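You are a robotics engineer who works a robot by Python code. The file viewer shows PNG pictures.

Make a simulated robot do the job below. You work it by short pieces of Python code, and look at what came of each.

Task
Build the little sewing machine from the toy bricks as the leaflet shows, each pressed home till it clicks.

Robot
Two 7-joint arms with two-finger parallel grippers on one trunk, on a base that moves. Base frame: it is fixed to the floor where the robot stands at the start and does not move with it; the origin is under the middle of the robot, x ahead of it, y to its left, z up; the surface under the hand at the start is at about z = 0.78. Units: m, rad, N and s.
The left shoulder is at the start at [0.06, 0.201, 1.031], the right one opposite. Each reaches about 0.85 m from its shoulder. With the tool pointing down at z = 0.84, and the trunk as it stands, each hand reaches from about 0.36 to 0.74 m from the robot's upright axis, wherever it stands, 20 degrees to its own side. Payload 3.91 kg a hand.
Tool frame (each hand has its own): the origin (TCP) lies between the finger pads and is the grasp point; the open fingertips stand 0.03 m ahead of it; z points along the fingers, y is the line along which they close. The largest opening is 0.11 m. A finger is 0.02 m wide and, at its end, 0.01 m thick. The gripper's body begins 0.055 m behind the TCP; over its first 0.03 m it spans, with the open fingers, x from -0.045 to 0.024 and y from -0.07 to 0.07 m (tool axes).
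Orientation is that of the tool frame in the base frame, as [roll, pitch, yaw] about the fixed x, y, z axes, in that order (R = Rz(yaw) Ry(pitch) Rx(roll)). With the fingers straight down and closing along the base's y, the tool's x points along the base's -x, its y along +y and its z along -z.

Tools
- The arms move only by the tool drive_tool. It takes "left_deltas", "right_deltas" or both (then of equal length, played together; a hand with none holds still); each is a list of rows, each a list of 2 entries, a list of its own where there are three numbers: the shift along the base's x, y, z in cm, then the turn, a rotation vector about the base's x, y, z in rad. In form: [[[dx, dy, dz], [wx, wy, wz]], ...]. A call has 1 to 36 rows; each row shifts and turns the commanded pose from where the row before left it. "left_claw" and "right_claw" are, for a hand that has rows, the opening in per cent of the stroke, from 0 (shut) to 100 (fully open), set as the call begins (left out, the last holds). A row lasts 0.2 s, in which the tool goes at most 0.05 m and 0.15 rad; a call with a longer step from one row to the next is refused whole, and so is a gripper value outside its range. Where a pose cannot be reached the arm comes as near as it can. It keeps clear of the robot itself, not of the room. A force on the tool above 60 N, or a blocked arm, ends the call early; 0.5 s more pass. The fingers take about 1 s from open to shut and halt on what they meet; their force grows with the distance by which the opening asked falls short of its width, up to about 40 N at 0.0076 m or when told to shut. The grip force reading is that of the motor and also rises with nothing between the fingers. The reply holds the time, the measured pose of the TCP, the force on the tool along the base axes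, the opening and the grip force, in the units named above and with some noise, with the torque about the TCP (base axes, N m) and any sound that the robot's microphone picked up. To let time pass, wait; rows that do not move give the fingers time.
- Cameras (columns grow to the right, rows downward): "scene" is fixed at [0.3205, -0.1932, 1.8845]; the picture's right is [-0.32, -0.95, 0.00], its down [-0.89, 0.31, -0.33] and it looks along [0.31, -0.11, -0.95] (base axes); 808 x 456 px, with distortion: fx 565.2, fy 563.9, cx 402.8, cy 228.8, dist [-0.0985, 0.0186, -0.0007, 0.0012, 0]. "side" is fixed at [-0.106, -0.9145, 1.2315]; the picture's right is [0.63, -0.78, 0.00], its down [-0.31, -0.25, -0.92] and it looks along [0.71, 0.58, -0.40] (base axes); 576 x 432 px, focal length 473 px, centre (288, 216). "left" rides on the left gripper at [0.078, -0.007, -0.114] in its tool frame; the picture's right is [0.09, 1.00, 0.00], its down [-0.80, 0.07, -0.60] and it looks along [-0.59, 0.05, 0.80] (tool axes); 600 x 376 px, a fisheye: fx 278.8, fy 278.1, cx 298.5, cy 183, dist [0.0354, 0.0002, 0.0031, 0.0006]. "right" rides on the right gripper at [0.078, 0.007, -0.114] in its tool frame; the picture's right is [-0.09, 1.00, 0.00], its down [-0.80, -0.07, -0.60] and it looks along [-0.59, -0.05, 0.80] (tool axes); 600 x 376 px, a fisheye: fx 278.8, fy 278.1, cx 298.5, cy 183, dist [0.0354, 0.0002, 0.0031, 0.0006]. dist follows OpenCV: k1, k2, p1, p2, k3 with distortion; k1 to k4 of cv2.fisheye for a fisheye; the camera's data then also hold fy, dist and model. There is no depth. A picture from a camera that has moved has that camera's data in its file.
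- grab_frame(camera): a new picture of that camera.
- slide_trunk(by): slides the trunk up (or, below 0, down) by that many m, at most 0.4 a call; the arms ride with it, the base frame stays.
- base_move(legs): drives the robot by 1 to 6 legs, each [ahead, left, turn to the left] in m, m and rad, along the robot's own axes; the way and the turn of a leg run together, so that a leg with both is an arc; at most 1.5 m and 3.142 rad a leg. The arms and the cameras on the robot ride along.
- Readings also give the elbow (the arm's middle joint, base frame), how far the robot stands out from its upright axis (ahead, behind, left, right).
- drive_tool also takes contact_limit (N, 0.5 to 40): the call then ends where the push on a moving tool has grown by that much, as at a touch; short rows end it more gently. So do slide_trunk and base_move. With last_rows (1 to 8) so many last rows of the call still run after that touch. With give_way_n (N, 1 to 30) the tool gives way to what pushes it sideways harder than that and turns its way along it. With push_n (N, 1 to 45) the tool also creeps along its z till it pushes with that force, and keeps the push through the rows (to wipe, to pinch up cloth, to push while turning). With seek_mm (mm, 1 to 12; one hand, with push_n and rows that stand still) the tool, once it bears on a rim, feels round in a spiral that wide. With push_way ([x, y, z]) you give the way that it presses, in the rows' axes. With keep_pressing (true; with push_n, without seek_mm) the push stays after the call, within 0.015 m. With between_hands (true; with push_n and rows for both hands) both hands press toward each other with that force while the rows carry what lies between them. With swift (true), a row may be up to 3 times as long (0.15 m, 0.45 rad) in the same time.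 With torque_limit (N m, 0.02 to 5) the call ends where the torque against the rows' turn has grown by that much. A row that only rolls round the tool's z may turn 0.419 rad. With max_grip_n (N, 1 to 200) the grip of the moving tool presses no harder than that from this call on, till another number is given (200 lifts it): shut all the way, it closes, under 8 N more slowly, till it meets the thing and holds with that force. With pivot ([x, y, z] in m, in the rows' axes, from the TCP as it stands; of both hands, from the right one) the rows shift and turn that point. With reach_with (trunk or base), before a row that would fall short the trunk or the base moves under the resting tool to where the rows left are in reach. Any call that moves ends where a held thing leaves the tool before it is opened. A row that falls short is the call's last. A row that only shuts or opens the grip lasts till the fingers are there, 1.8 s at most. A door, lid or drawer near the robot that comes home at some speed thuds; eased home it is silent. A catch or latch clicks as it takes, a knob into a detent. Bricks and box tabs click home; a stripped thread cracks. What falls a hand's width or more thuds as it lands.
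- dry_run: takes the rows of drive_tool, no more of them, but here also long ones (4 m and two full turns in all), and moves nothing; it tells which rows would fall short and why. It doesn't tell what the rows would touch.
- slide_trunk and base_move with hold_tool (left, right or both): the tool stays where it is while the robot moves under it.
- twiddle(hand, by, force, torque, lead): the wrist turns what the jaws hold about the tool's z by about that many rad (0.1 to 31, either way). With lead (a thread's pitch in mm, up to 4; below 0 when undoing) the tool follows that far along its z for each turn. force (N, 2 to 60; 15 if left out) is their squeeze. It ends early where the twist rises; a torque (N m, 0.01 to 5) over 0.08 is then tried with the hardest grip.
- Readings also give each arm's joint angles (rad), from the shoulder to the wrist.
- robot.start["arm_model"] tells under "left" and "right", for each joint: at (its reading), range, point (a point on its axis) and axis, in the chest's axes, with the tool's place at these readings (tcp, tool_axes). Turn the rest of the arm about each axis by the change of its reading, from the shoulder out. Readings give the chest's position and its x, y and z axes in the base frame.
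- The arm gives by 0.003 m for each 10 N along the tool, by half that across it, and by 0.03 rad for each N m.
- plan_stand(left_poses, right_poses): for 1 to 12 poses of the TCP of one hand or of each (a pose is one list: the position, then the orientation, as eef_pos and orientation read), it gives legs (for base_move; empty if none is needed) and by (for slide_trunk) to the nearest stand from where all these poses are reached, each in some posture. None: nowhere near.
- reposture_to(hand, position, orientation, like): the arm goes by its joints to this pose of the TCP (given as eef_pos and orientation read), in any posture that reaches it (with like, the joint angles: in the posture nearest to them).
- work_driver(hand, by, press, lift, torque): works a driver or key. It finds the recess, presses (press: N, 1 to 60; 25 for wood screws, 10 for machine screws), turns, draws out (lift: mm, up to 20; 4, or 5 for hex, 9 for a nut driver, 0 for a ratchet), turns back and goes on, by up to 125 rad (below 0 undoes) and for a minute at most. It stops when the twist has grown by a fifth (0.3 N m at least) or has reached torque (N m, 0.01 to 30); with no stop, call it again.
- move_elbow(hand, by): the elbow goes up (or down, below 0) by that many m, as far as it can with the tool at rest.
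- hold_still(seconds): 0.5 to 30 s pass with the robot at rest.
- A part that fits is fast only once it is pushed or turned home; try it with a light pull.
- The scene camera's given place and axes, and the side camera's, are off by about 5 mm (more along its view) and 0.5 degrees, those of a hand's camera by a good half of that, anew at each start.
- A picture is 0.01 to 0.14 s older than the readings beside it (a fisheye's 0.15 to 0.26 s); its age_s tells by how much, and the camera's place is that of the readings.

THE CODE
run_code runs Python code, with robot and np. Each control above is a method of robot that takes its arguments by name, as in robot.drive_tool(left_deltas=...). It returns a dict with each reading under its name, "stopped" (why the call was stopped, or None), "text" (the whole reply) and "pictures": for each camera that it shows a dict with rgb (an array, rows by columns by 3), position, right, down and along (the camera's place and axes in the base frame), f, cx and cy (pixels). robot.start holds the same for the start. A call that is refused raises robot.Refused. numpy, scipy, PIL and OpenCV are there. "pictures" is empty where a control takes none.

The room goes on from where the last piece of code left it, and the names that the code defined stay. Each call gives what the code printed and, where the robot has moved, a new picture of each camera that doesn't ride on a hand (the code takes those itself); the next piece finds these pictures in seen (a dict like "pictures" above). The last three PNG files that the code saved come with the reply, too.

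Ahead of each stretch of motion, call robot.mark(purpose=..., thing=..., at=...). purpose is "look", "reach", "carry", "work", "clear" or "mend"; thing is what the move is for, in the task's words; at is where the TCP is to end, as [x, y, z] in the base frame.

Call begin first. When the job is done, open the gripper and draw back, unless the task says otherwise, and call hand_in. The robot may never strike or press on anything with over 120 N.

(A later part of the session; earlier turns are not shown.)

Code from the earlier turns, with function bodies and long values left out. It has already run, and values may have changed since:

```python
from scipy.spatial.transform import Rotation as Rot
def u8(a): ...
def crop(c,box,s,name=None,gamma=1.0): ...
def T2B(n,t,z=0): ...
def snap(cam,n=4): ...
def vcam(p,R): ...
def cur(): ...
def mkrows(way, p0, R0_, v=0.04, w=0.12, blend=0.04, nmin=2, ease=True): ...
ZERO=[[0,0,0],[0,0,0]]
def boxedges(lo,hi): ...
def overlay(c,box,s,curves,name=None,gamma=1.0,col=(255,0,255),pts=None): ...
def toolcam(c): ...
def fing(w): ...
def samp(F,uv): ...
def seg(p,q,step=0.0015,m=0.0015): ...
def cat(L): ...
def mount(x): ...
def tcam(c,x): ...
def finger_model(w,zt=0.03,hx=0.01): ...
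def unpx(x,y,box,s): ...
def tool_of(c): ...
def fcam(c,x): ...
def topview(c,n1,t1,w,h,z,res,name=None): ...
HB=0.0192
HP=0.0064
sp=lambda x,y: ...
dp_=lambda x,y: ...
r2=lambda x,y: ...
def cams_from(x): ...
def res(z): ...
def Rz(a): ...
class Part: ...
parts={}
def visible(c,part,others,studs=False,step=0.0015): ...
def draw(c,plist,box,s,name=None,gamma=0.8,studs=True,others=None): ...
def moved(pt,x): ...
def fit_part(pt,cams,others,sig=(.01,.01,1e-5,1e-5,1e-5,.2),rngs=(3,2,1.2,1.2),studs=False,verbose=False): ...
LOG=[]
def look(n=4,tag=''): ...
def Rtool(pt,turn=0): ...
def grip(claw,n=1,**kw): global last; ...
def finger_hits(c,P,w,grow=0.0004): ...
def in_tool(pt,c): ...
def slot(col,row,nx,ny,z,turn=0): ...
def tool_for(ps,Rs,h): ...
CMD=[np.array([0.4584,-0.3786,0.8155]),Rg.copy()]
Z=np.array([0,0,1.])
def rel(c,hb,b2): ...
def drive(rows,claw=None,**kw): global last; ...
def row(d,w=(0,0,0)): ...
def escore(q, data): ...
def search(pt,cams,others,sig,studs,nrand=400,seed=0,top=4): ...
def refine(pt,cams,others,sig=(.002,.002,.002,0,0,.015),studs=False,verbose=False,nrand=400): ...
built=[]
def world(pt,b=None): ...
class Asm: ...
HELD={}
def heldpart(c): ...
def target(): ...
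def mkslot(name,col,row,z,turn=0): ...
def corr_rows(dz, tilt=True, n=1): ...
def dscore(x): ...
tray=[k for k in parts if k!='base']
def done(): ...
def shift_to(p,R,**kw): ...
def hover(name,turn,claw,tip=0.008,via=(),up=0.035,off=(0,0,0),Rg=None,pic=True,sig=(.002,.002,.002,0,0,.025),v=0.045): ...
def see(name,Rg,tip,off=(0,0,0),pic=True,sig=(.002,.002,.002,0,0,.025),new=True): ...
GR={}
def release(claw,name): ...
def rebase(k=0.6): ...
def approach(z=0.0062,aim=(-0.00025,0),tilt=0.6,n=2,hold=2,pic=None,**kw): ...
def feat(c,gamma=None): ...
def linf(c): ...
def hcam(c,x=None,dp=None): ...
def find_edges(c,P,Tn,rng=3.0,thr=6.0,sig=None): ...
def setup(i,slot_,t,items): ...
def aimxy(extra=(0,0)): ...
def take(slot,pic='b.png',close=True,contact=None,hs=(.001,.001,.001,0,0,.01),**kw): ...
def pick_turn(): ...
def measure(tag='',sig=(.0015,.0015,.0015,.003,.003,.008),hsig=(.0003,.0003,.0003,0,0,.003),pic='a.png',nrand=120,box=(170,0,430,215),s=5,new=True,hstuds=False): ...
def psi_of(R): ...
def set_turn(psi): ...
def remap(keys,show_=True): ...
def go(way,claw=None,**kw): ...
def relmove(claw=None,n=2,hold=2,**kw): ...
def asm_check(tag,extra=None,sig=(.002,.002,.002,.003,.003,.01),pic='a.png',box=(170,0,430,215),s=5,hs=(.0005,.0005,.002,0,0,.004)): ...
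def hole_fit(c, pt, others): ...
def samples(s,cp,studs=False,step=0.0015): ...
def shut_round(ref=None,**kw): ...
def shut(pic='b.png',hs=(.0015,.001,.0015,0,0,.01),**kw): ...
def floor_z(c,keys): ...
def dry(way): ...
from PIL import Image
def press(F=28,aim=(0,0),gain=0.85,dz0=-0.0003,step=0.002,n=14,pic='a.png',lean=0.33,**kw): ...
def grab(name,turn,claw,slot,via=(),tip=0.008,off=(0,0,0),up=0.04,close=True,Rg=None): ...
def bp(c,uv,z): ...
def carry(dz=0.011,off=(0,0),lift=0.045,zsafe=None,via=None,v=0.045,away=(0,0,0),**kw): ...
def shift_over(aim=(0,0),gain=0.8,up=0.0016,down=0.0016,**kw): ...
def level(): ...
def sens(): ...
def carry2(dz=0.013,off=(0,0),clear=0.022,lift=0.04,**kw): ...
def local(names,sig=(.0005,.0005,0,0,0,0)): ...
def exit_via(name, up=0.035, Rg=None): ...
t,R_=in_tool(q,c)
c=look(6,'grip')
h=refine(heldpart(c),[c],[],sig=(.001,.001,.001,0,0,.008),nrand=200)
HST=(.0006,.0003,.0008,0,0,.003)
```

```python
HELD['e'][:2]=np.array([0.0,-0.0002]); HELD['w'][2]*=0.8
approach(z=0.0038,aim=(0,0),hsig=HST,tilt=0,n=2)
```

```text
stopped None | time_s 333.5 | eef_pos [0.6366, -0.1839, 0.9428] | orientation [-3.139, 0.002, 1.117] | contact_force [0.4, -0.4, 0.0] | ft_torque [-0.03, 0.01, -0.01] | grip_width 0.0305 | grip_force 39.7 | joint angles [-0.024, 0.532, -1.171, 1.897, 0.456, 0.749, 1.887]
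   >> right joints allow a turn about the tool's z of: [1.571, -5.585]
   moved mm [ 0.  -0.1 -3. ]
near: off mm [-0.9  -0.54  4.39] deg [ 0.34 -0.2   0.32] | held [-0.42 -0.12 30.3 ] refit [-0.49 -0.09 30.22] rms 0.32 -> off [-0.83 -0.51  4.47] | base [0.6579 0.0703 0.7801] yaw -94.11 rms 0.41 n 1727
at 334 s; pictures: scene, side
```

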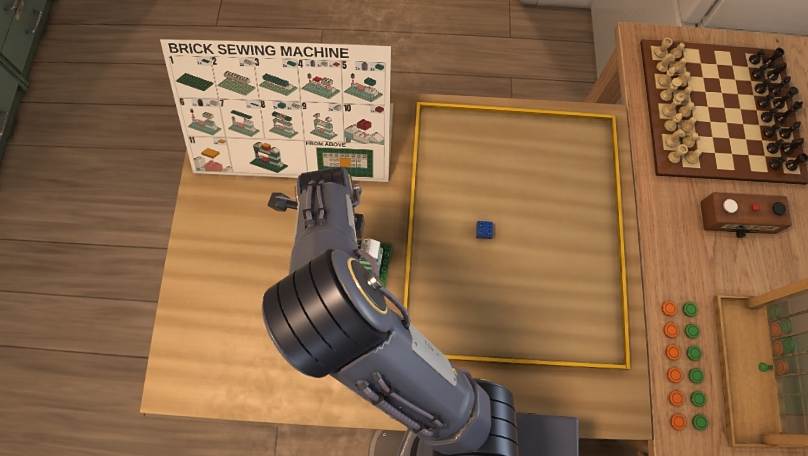

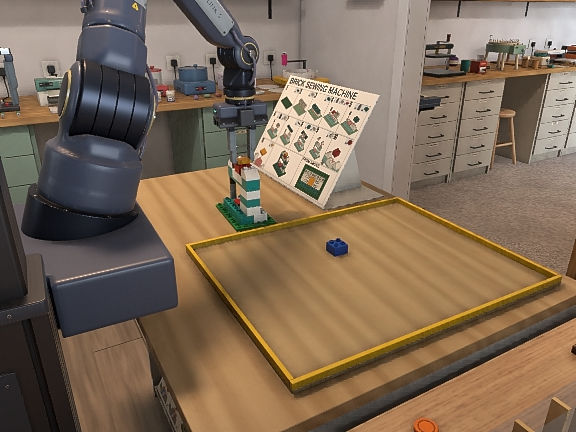

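```python
HELD['e'][:2]=np.array([-0.0006,-0.00045]); HELD['w'][:]=0
drive(corr_rows(0.0004)+[row(-Z*0.0007)]+[ZERO]*2)
measure('shifted',sig=(.001,.001,.001,.003,.003,.005),nrand=80,hsig=HST,pic=None)
```

```text
stopped None | time_s 334.4 | eef_pos [0.6366, -0.184, 0.9427] | orientation [-3.141, 0.002, 1.117] | contact_force [-0.3, 0.4, 2.6] | ft_torque [-0.01, -0.06, 0.0] | grip_width 0.0305 | grip_force 40.5 | joint angles [-0.024, 0.532, -1.171, 1.897, 0.456, 0.745, 1.885]
   >> right joints allow a turn about the tool's z of: [1.571, -5.585]
   moved mm [ 0.  -0.1 -0.1]
shifted: off mm [-0.68 -0.52  4.27] deg [ 0.43 -0.11  0.32] | held [-0.42 -0.12 30.3 ] refit [-0.5  -0.1  30.24] rms 0.31 -> off [-0.6  -0.5   4.33] | base [0.6581 0.0702 0.7801] yaw -94.12 rms 0.39 n 1727
at 334 s; pictures: scene, side
```

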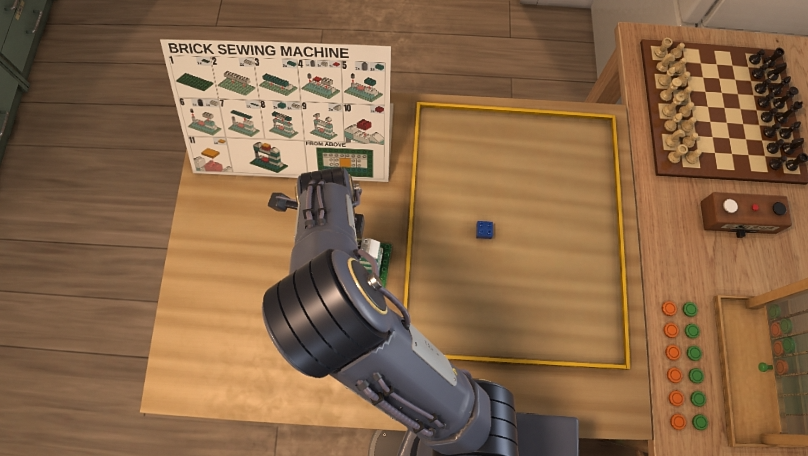

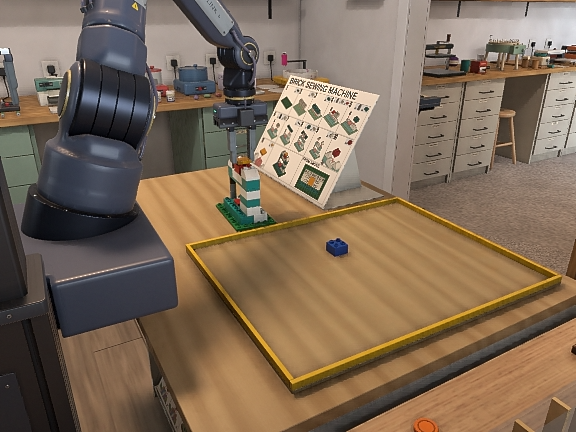

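```python
HELD['e'][:2]=np.array([-0.00025,-0.0002]); HELD['w'][:]=0
shift_over(hsig=HST,up=0.002,down=0.0018,pic=None,gain=1.0)
```

```text
stopped None | time_s 335.5 | eef_pos [0.6359, -0.1843, 0.9422] | orientation [-3.141, 0.002, 1.117] | contact_force [0.1, -0.9, -0.2] | ft_torque [-0.03, 0.0, -0.03] | grip_width 0.0305 | grip_force 40.0 | joint angles [-0.023, 0.534, -1.169, 1.899, 0.456, 0.745, 1.885]
   >> right joints allow a turn about the tool's z of: [1.571, -5.585]
   moved mm [-0.5 -0.5 -0.5]
shifted: off mm [-0.08  0.13  3.65] deg [ 0.33 -0.22  0.08] | held [-0.42 -0.12 30.3 ] refit [-0.49 -0.12 30.24] rms 0.29 -> off [-0.01  0.13  3.71] | base [0.6571 0.0705 0.7803] yaw -93.88 rms 0.37 n 1687
at 336 s; pictures: scene, side
```

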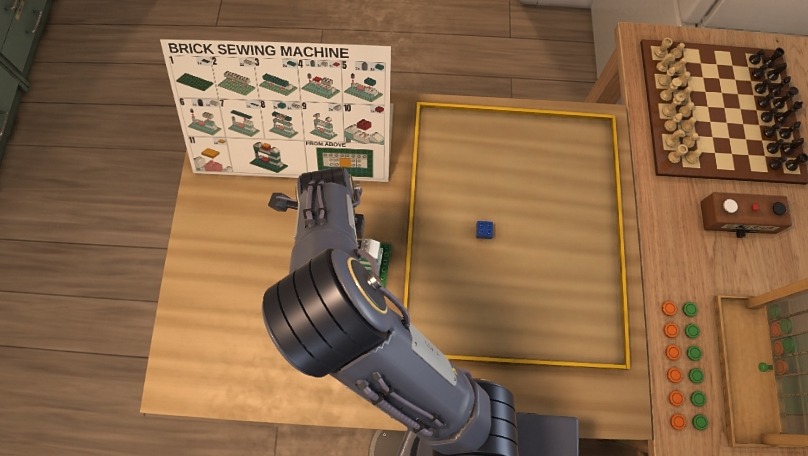

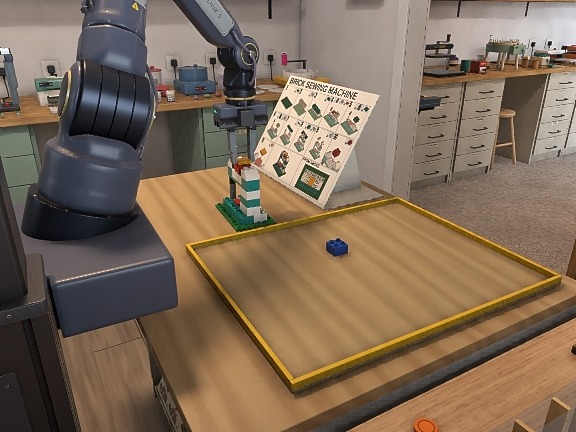

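```python
HELD['w'][:]=0
press(F=28,gain=0.0,hsig=HST)
```

```text
commanded [ 0. -0.]
stopped stopped in row 11 (right hand): the force on the tool changed by as much as was asked; the commanded pose now lies on the row's line, as far along as the tool got | time_s 338.1 | eef_pos [0.6377, -0.1838, 0.9378] | orientation [-3.139, 0.0, 1.119] | contact_force [-0.1, 1.8, 3.3] | ft_torque [0.07, -0.02, 0.0] | grip_width 0.0305 | grip_force 39.8 | joint angles [-0.005, 0.539, -1.155, 1.897, 0.466, 0.738, 1.873]
   >> right joints allow a turn about the tool's z of: [1.571, -5.585]
   >> heard: click
   >> stopped in row 11 (right hand): the force on the tool changed by as much as was asked; the commanded pose now lies on the row's line, as far along as the tool got
   moved mm [ 1.5  1.1 -4.4]
pressed: off mm [-0.07  0.13  0.08] deg [ 0.34 -0.08  0.09] | held [-0.42 -0.12 30.3 ] refit [-0.37 -0.12 30.05] rms 0.29 -> off [-0.12  0.13  0.33] | base [0.6583 0.0717 0.7794] yaw -93.77 rms 0.38 n 1646
CLICK
at 338 s; pictures: scene, side, a.png
```

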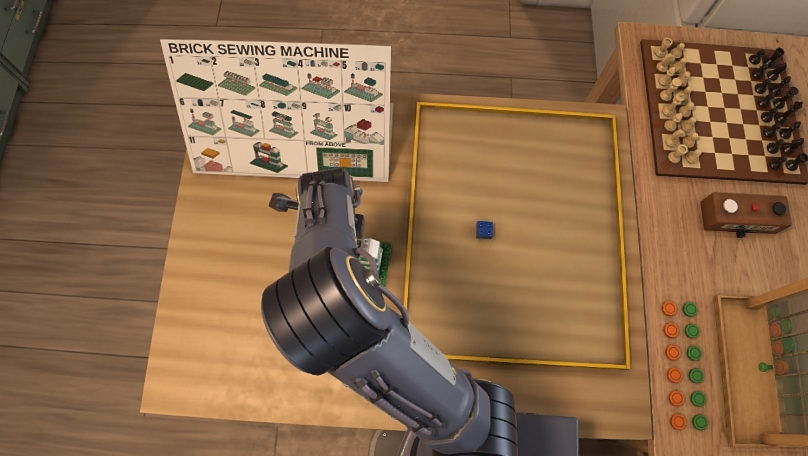

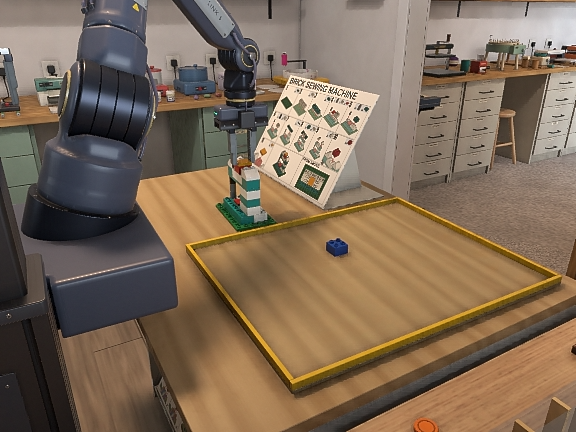

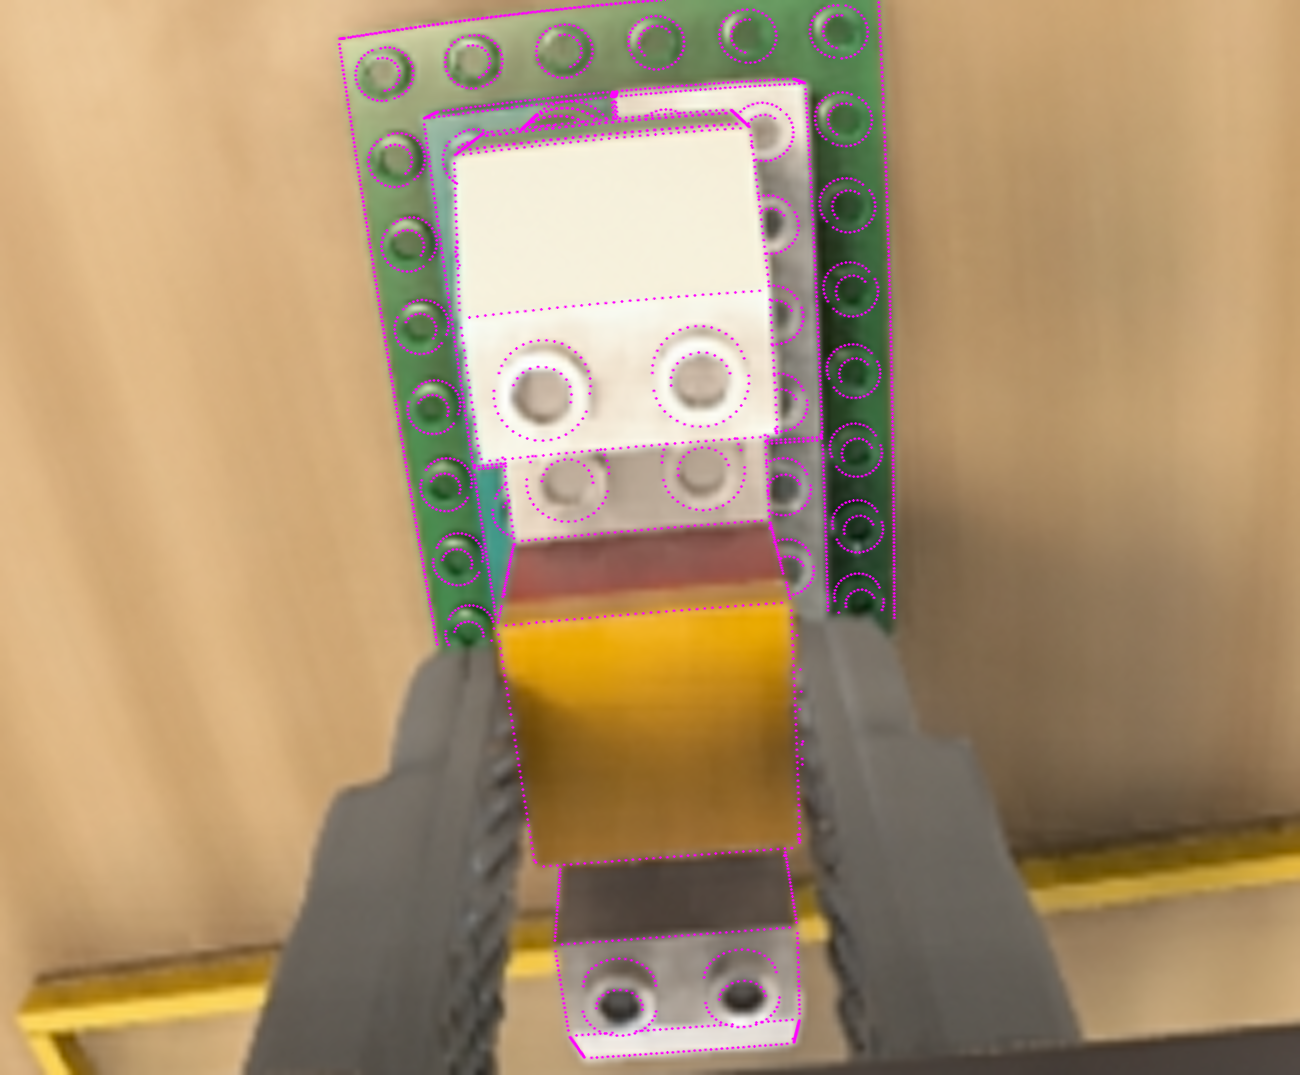

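```python
release(50,'otile'); sl=HELD['slot']; level()
asm_check('final',sl,hs=(.0006,.0006,.001,0,0,.004),pic='a.png')
done(); rebase(0.5)
pe=T2B(0.74,-0.24,1.0)
robot.mark(purpose='clear',thing='sewing machine',at=pe.tolist())
go([(CMD[0]+Z*0.055,CMD[1]),(pe,CMD[1])],v=0.045,hold=1)
S=snap('scene',10); D=snap('side',10)
a1=crop(S,(290,215,410,305),7); a2=crop(D,(195,145,305,235),7); Image.fromarray(np.hstack([a1,a2])).save('b.png')
```

```text
stopped None | time_s 338.9 | eef_pos [0.6373, -0.1849, 0.937] | orientation [-3.139, 0.002, 1.119] | contact_force [-0.1, -0.6, 0.1] | ft_torque [-0.03, 0.0, -0.01] | grip_width 0.0545 | grip_force 0.1 | joint angles [-0.002, 0.541, -1.154, 1.899, 0.468, 0.737, 1.871]
   >> right joints allow a turn about the tool's z of: [1.571, -5.585]
   moved mm [ 0.  -1.2 -0.8]
final: base [0.6585 0.0709 0.7798] yaw -93.78 rms 0.40 n 1833 | part off [-0.13  0.04  0.17] rms 0.29 in tool [ 0.  -0.2 29.1]
stopped None | time_s 341.6 | eef_pos [0.5954, -0.5036, 0.9995] | orientation [-3.139, 0.0, 1.119] | contact_force [0.1, -0.4, -0.2] | ft_torque [-0.01, 0.0, -0.01] | grip_width 0.0545 | grip_force 0.1 | joint angles [0.838, 0.286, -1.185, 1.782, 0.489, 0.967, 1.005]
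   >> right joints allow a turn about the tool's z of: [2.443, -4.189]
   err mm (n,t,z) [ 2.  -0.  -0.5] mrad [1. 1. 2.]
at 342 s; pictures: scene, side, a.png, b.png
```

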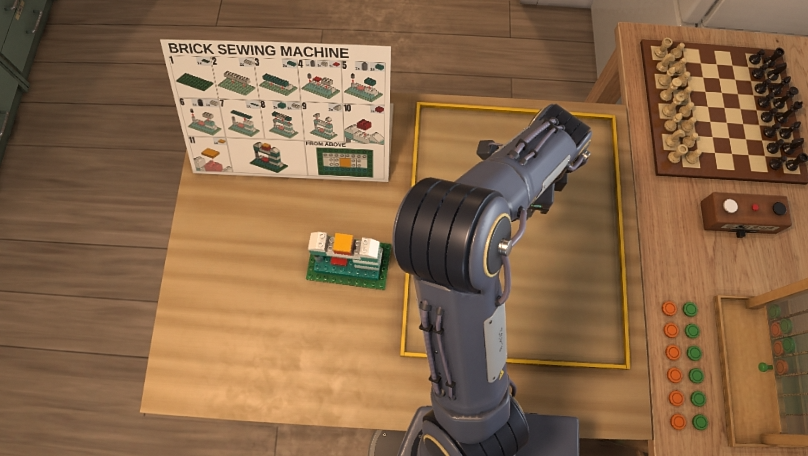

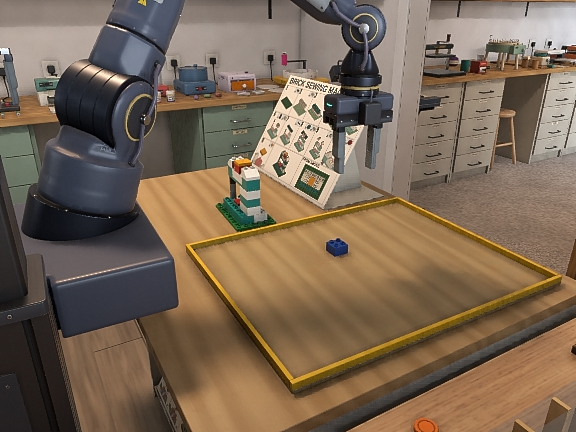

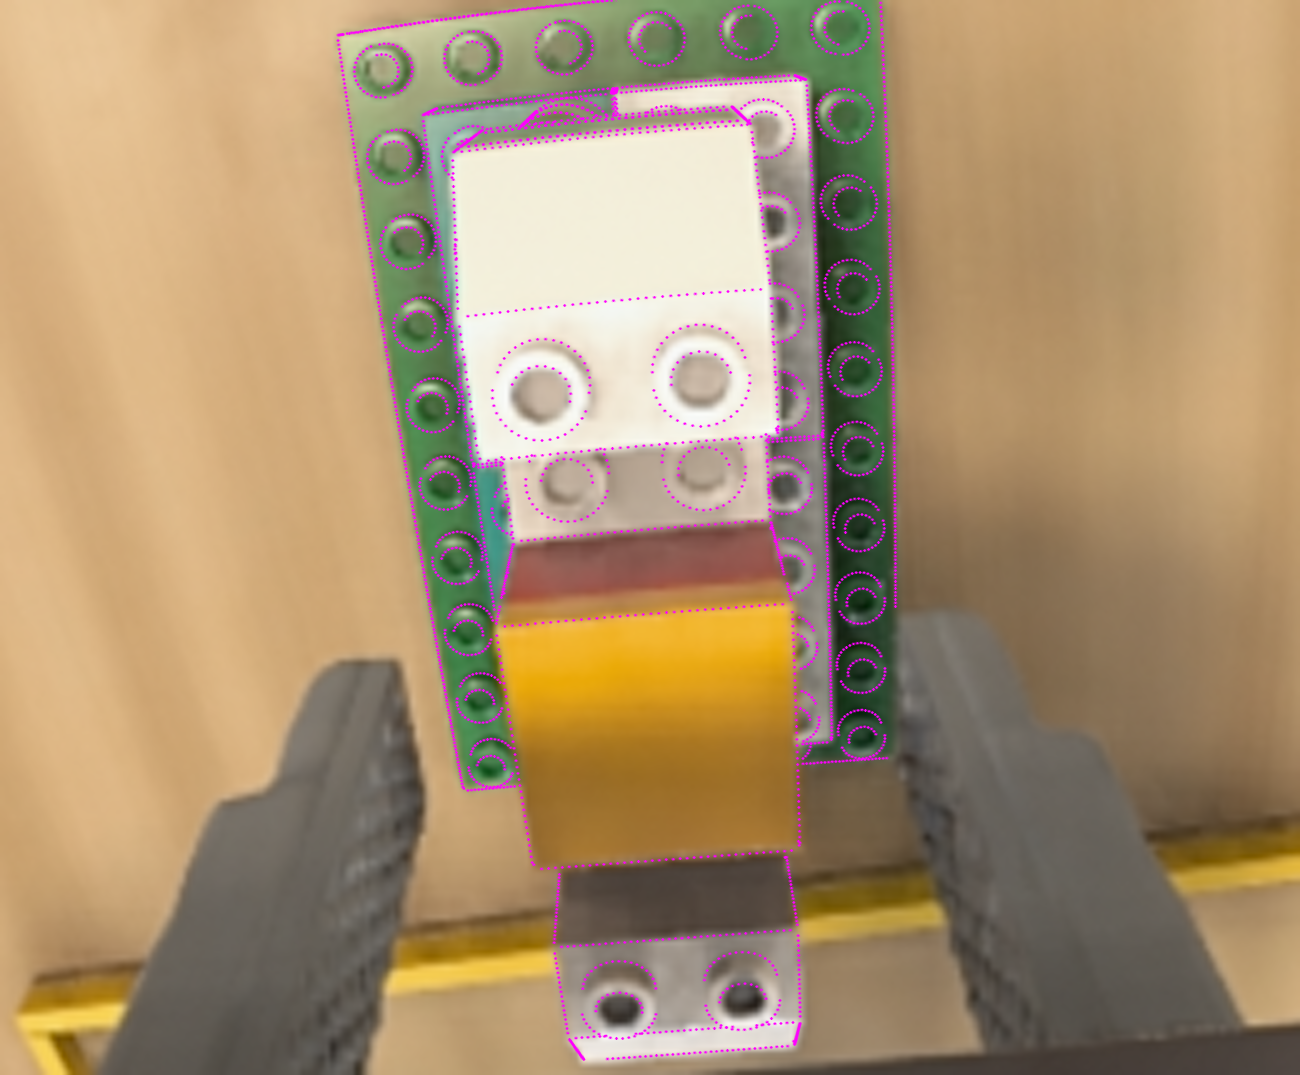

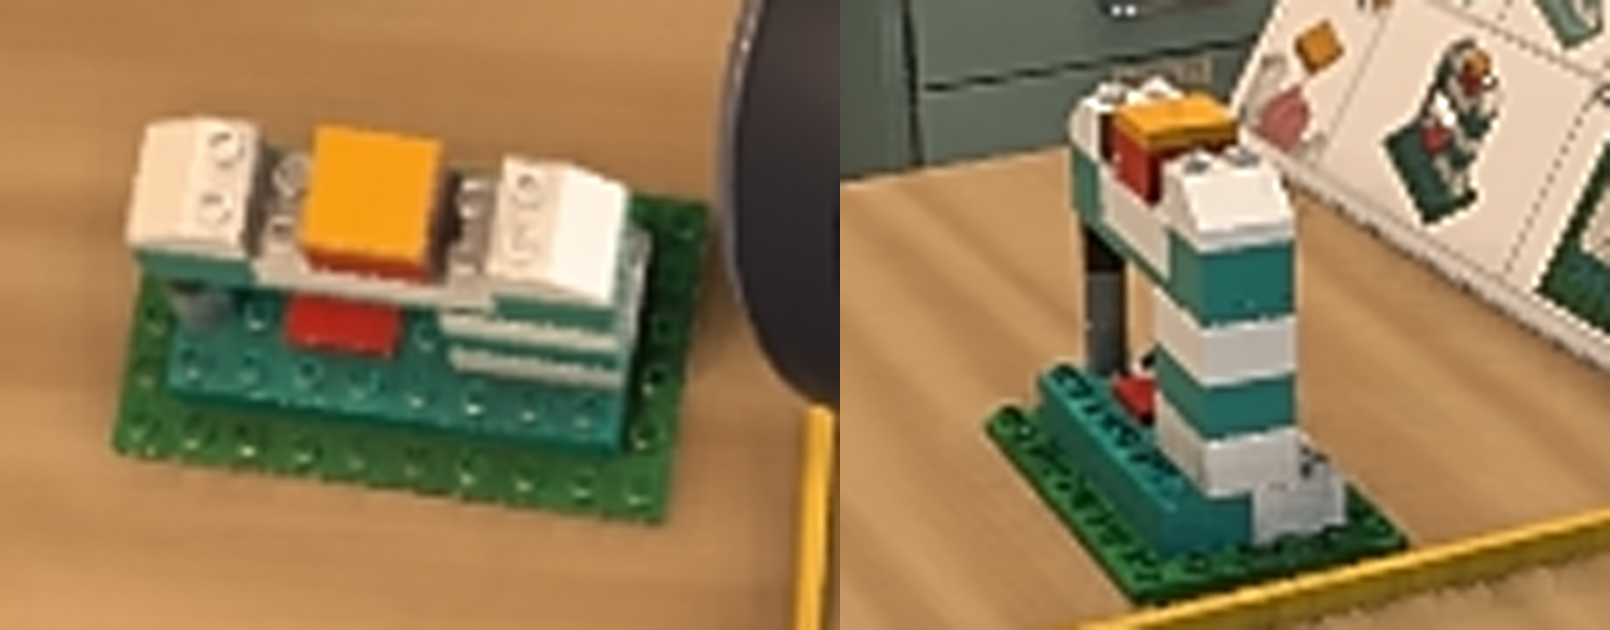

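```python
s0=robot.start['pictures']['scene']['rgb'] if 'pictures' in robot.start else robot.start['scene']['rgb']
Image.fromarray(np.vstack([u8(np.float32(s0)),u8(S['rgb'])])).resize((1212,1368),Image.LANCZOS).save('a.png')
print(len(built),[b_.name for b_ in built],tray)
```

```text
19 ['w4a', 'w4b', 't4a', 't4b', 'gA', 'w3a', 'rtile', 'gB', 't3', 'blk', 'w3b', 'p8', 't2a', 'w4c', 't2b', 's1', 's2', 'red', 'otile'] ['blue']
at 342 s; pictures: a.png
```

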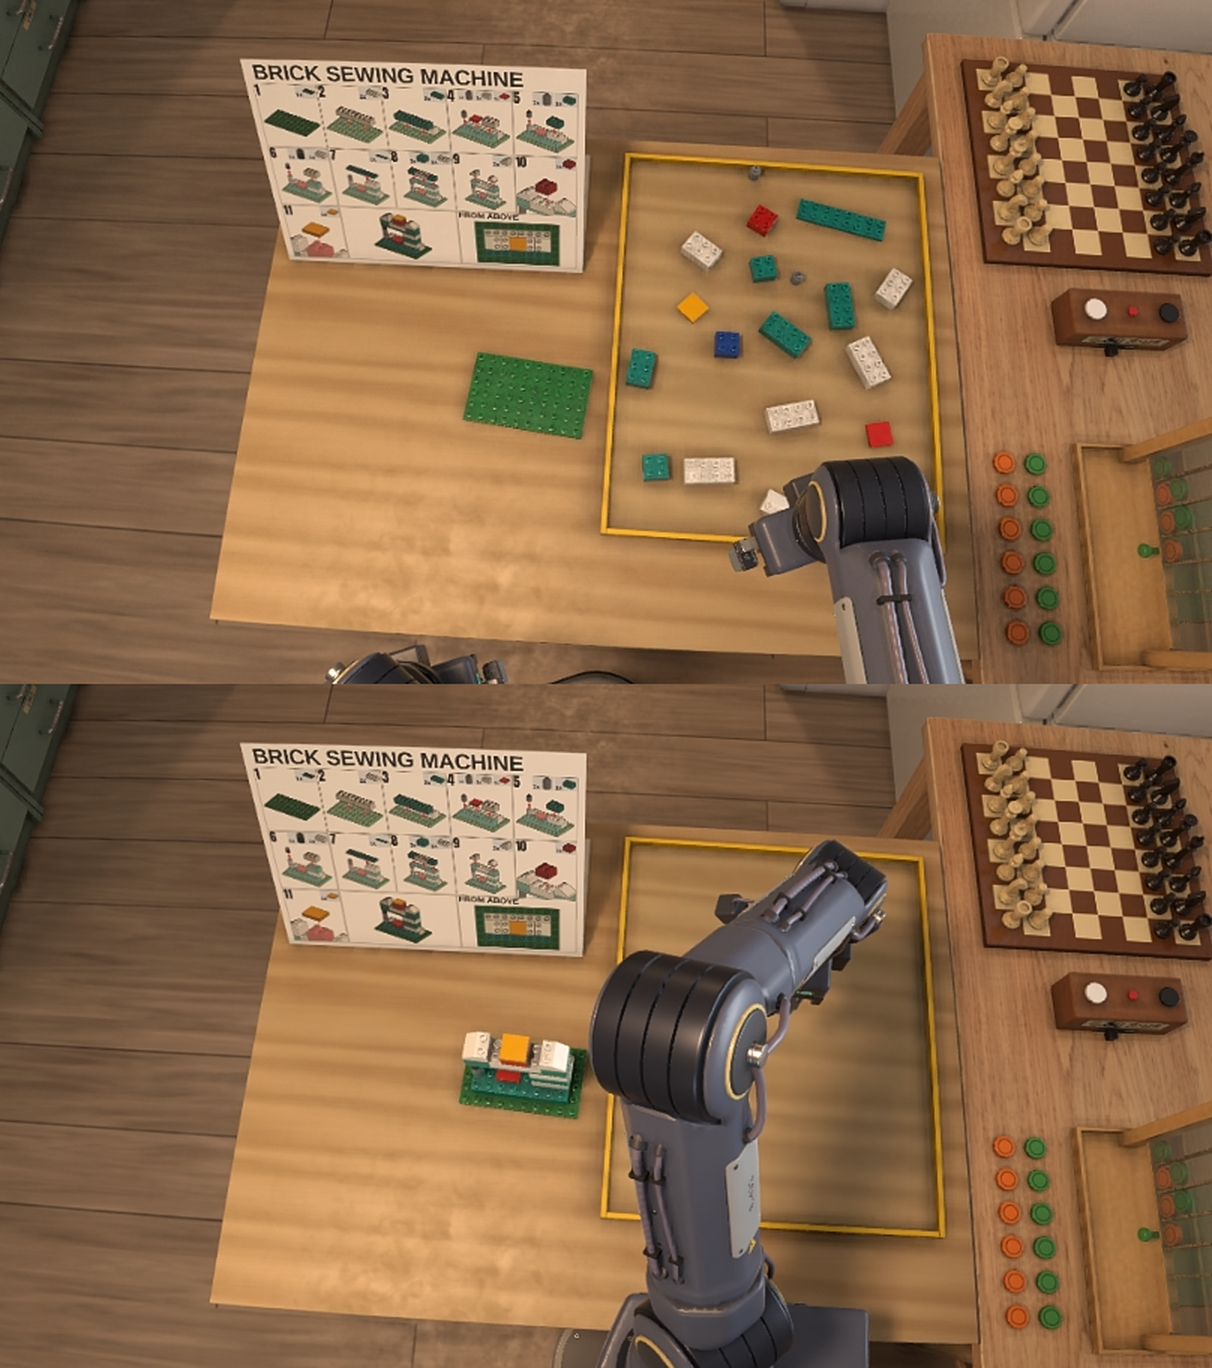

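Request:
hand_in()

```text
Handed in.
```

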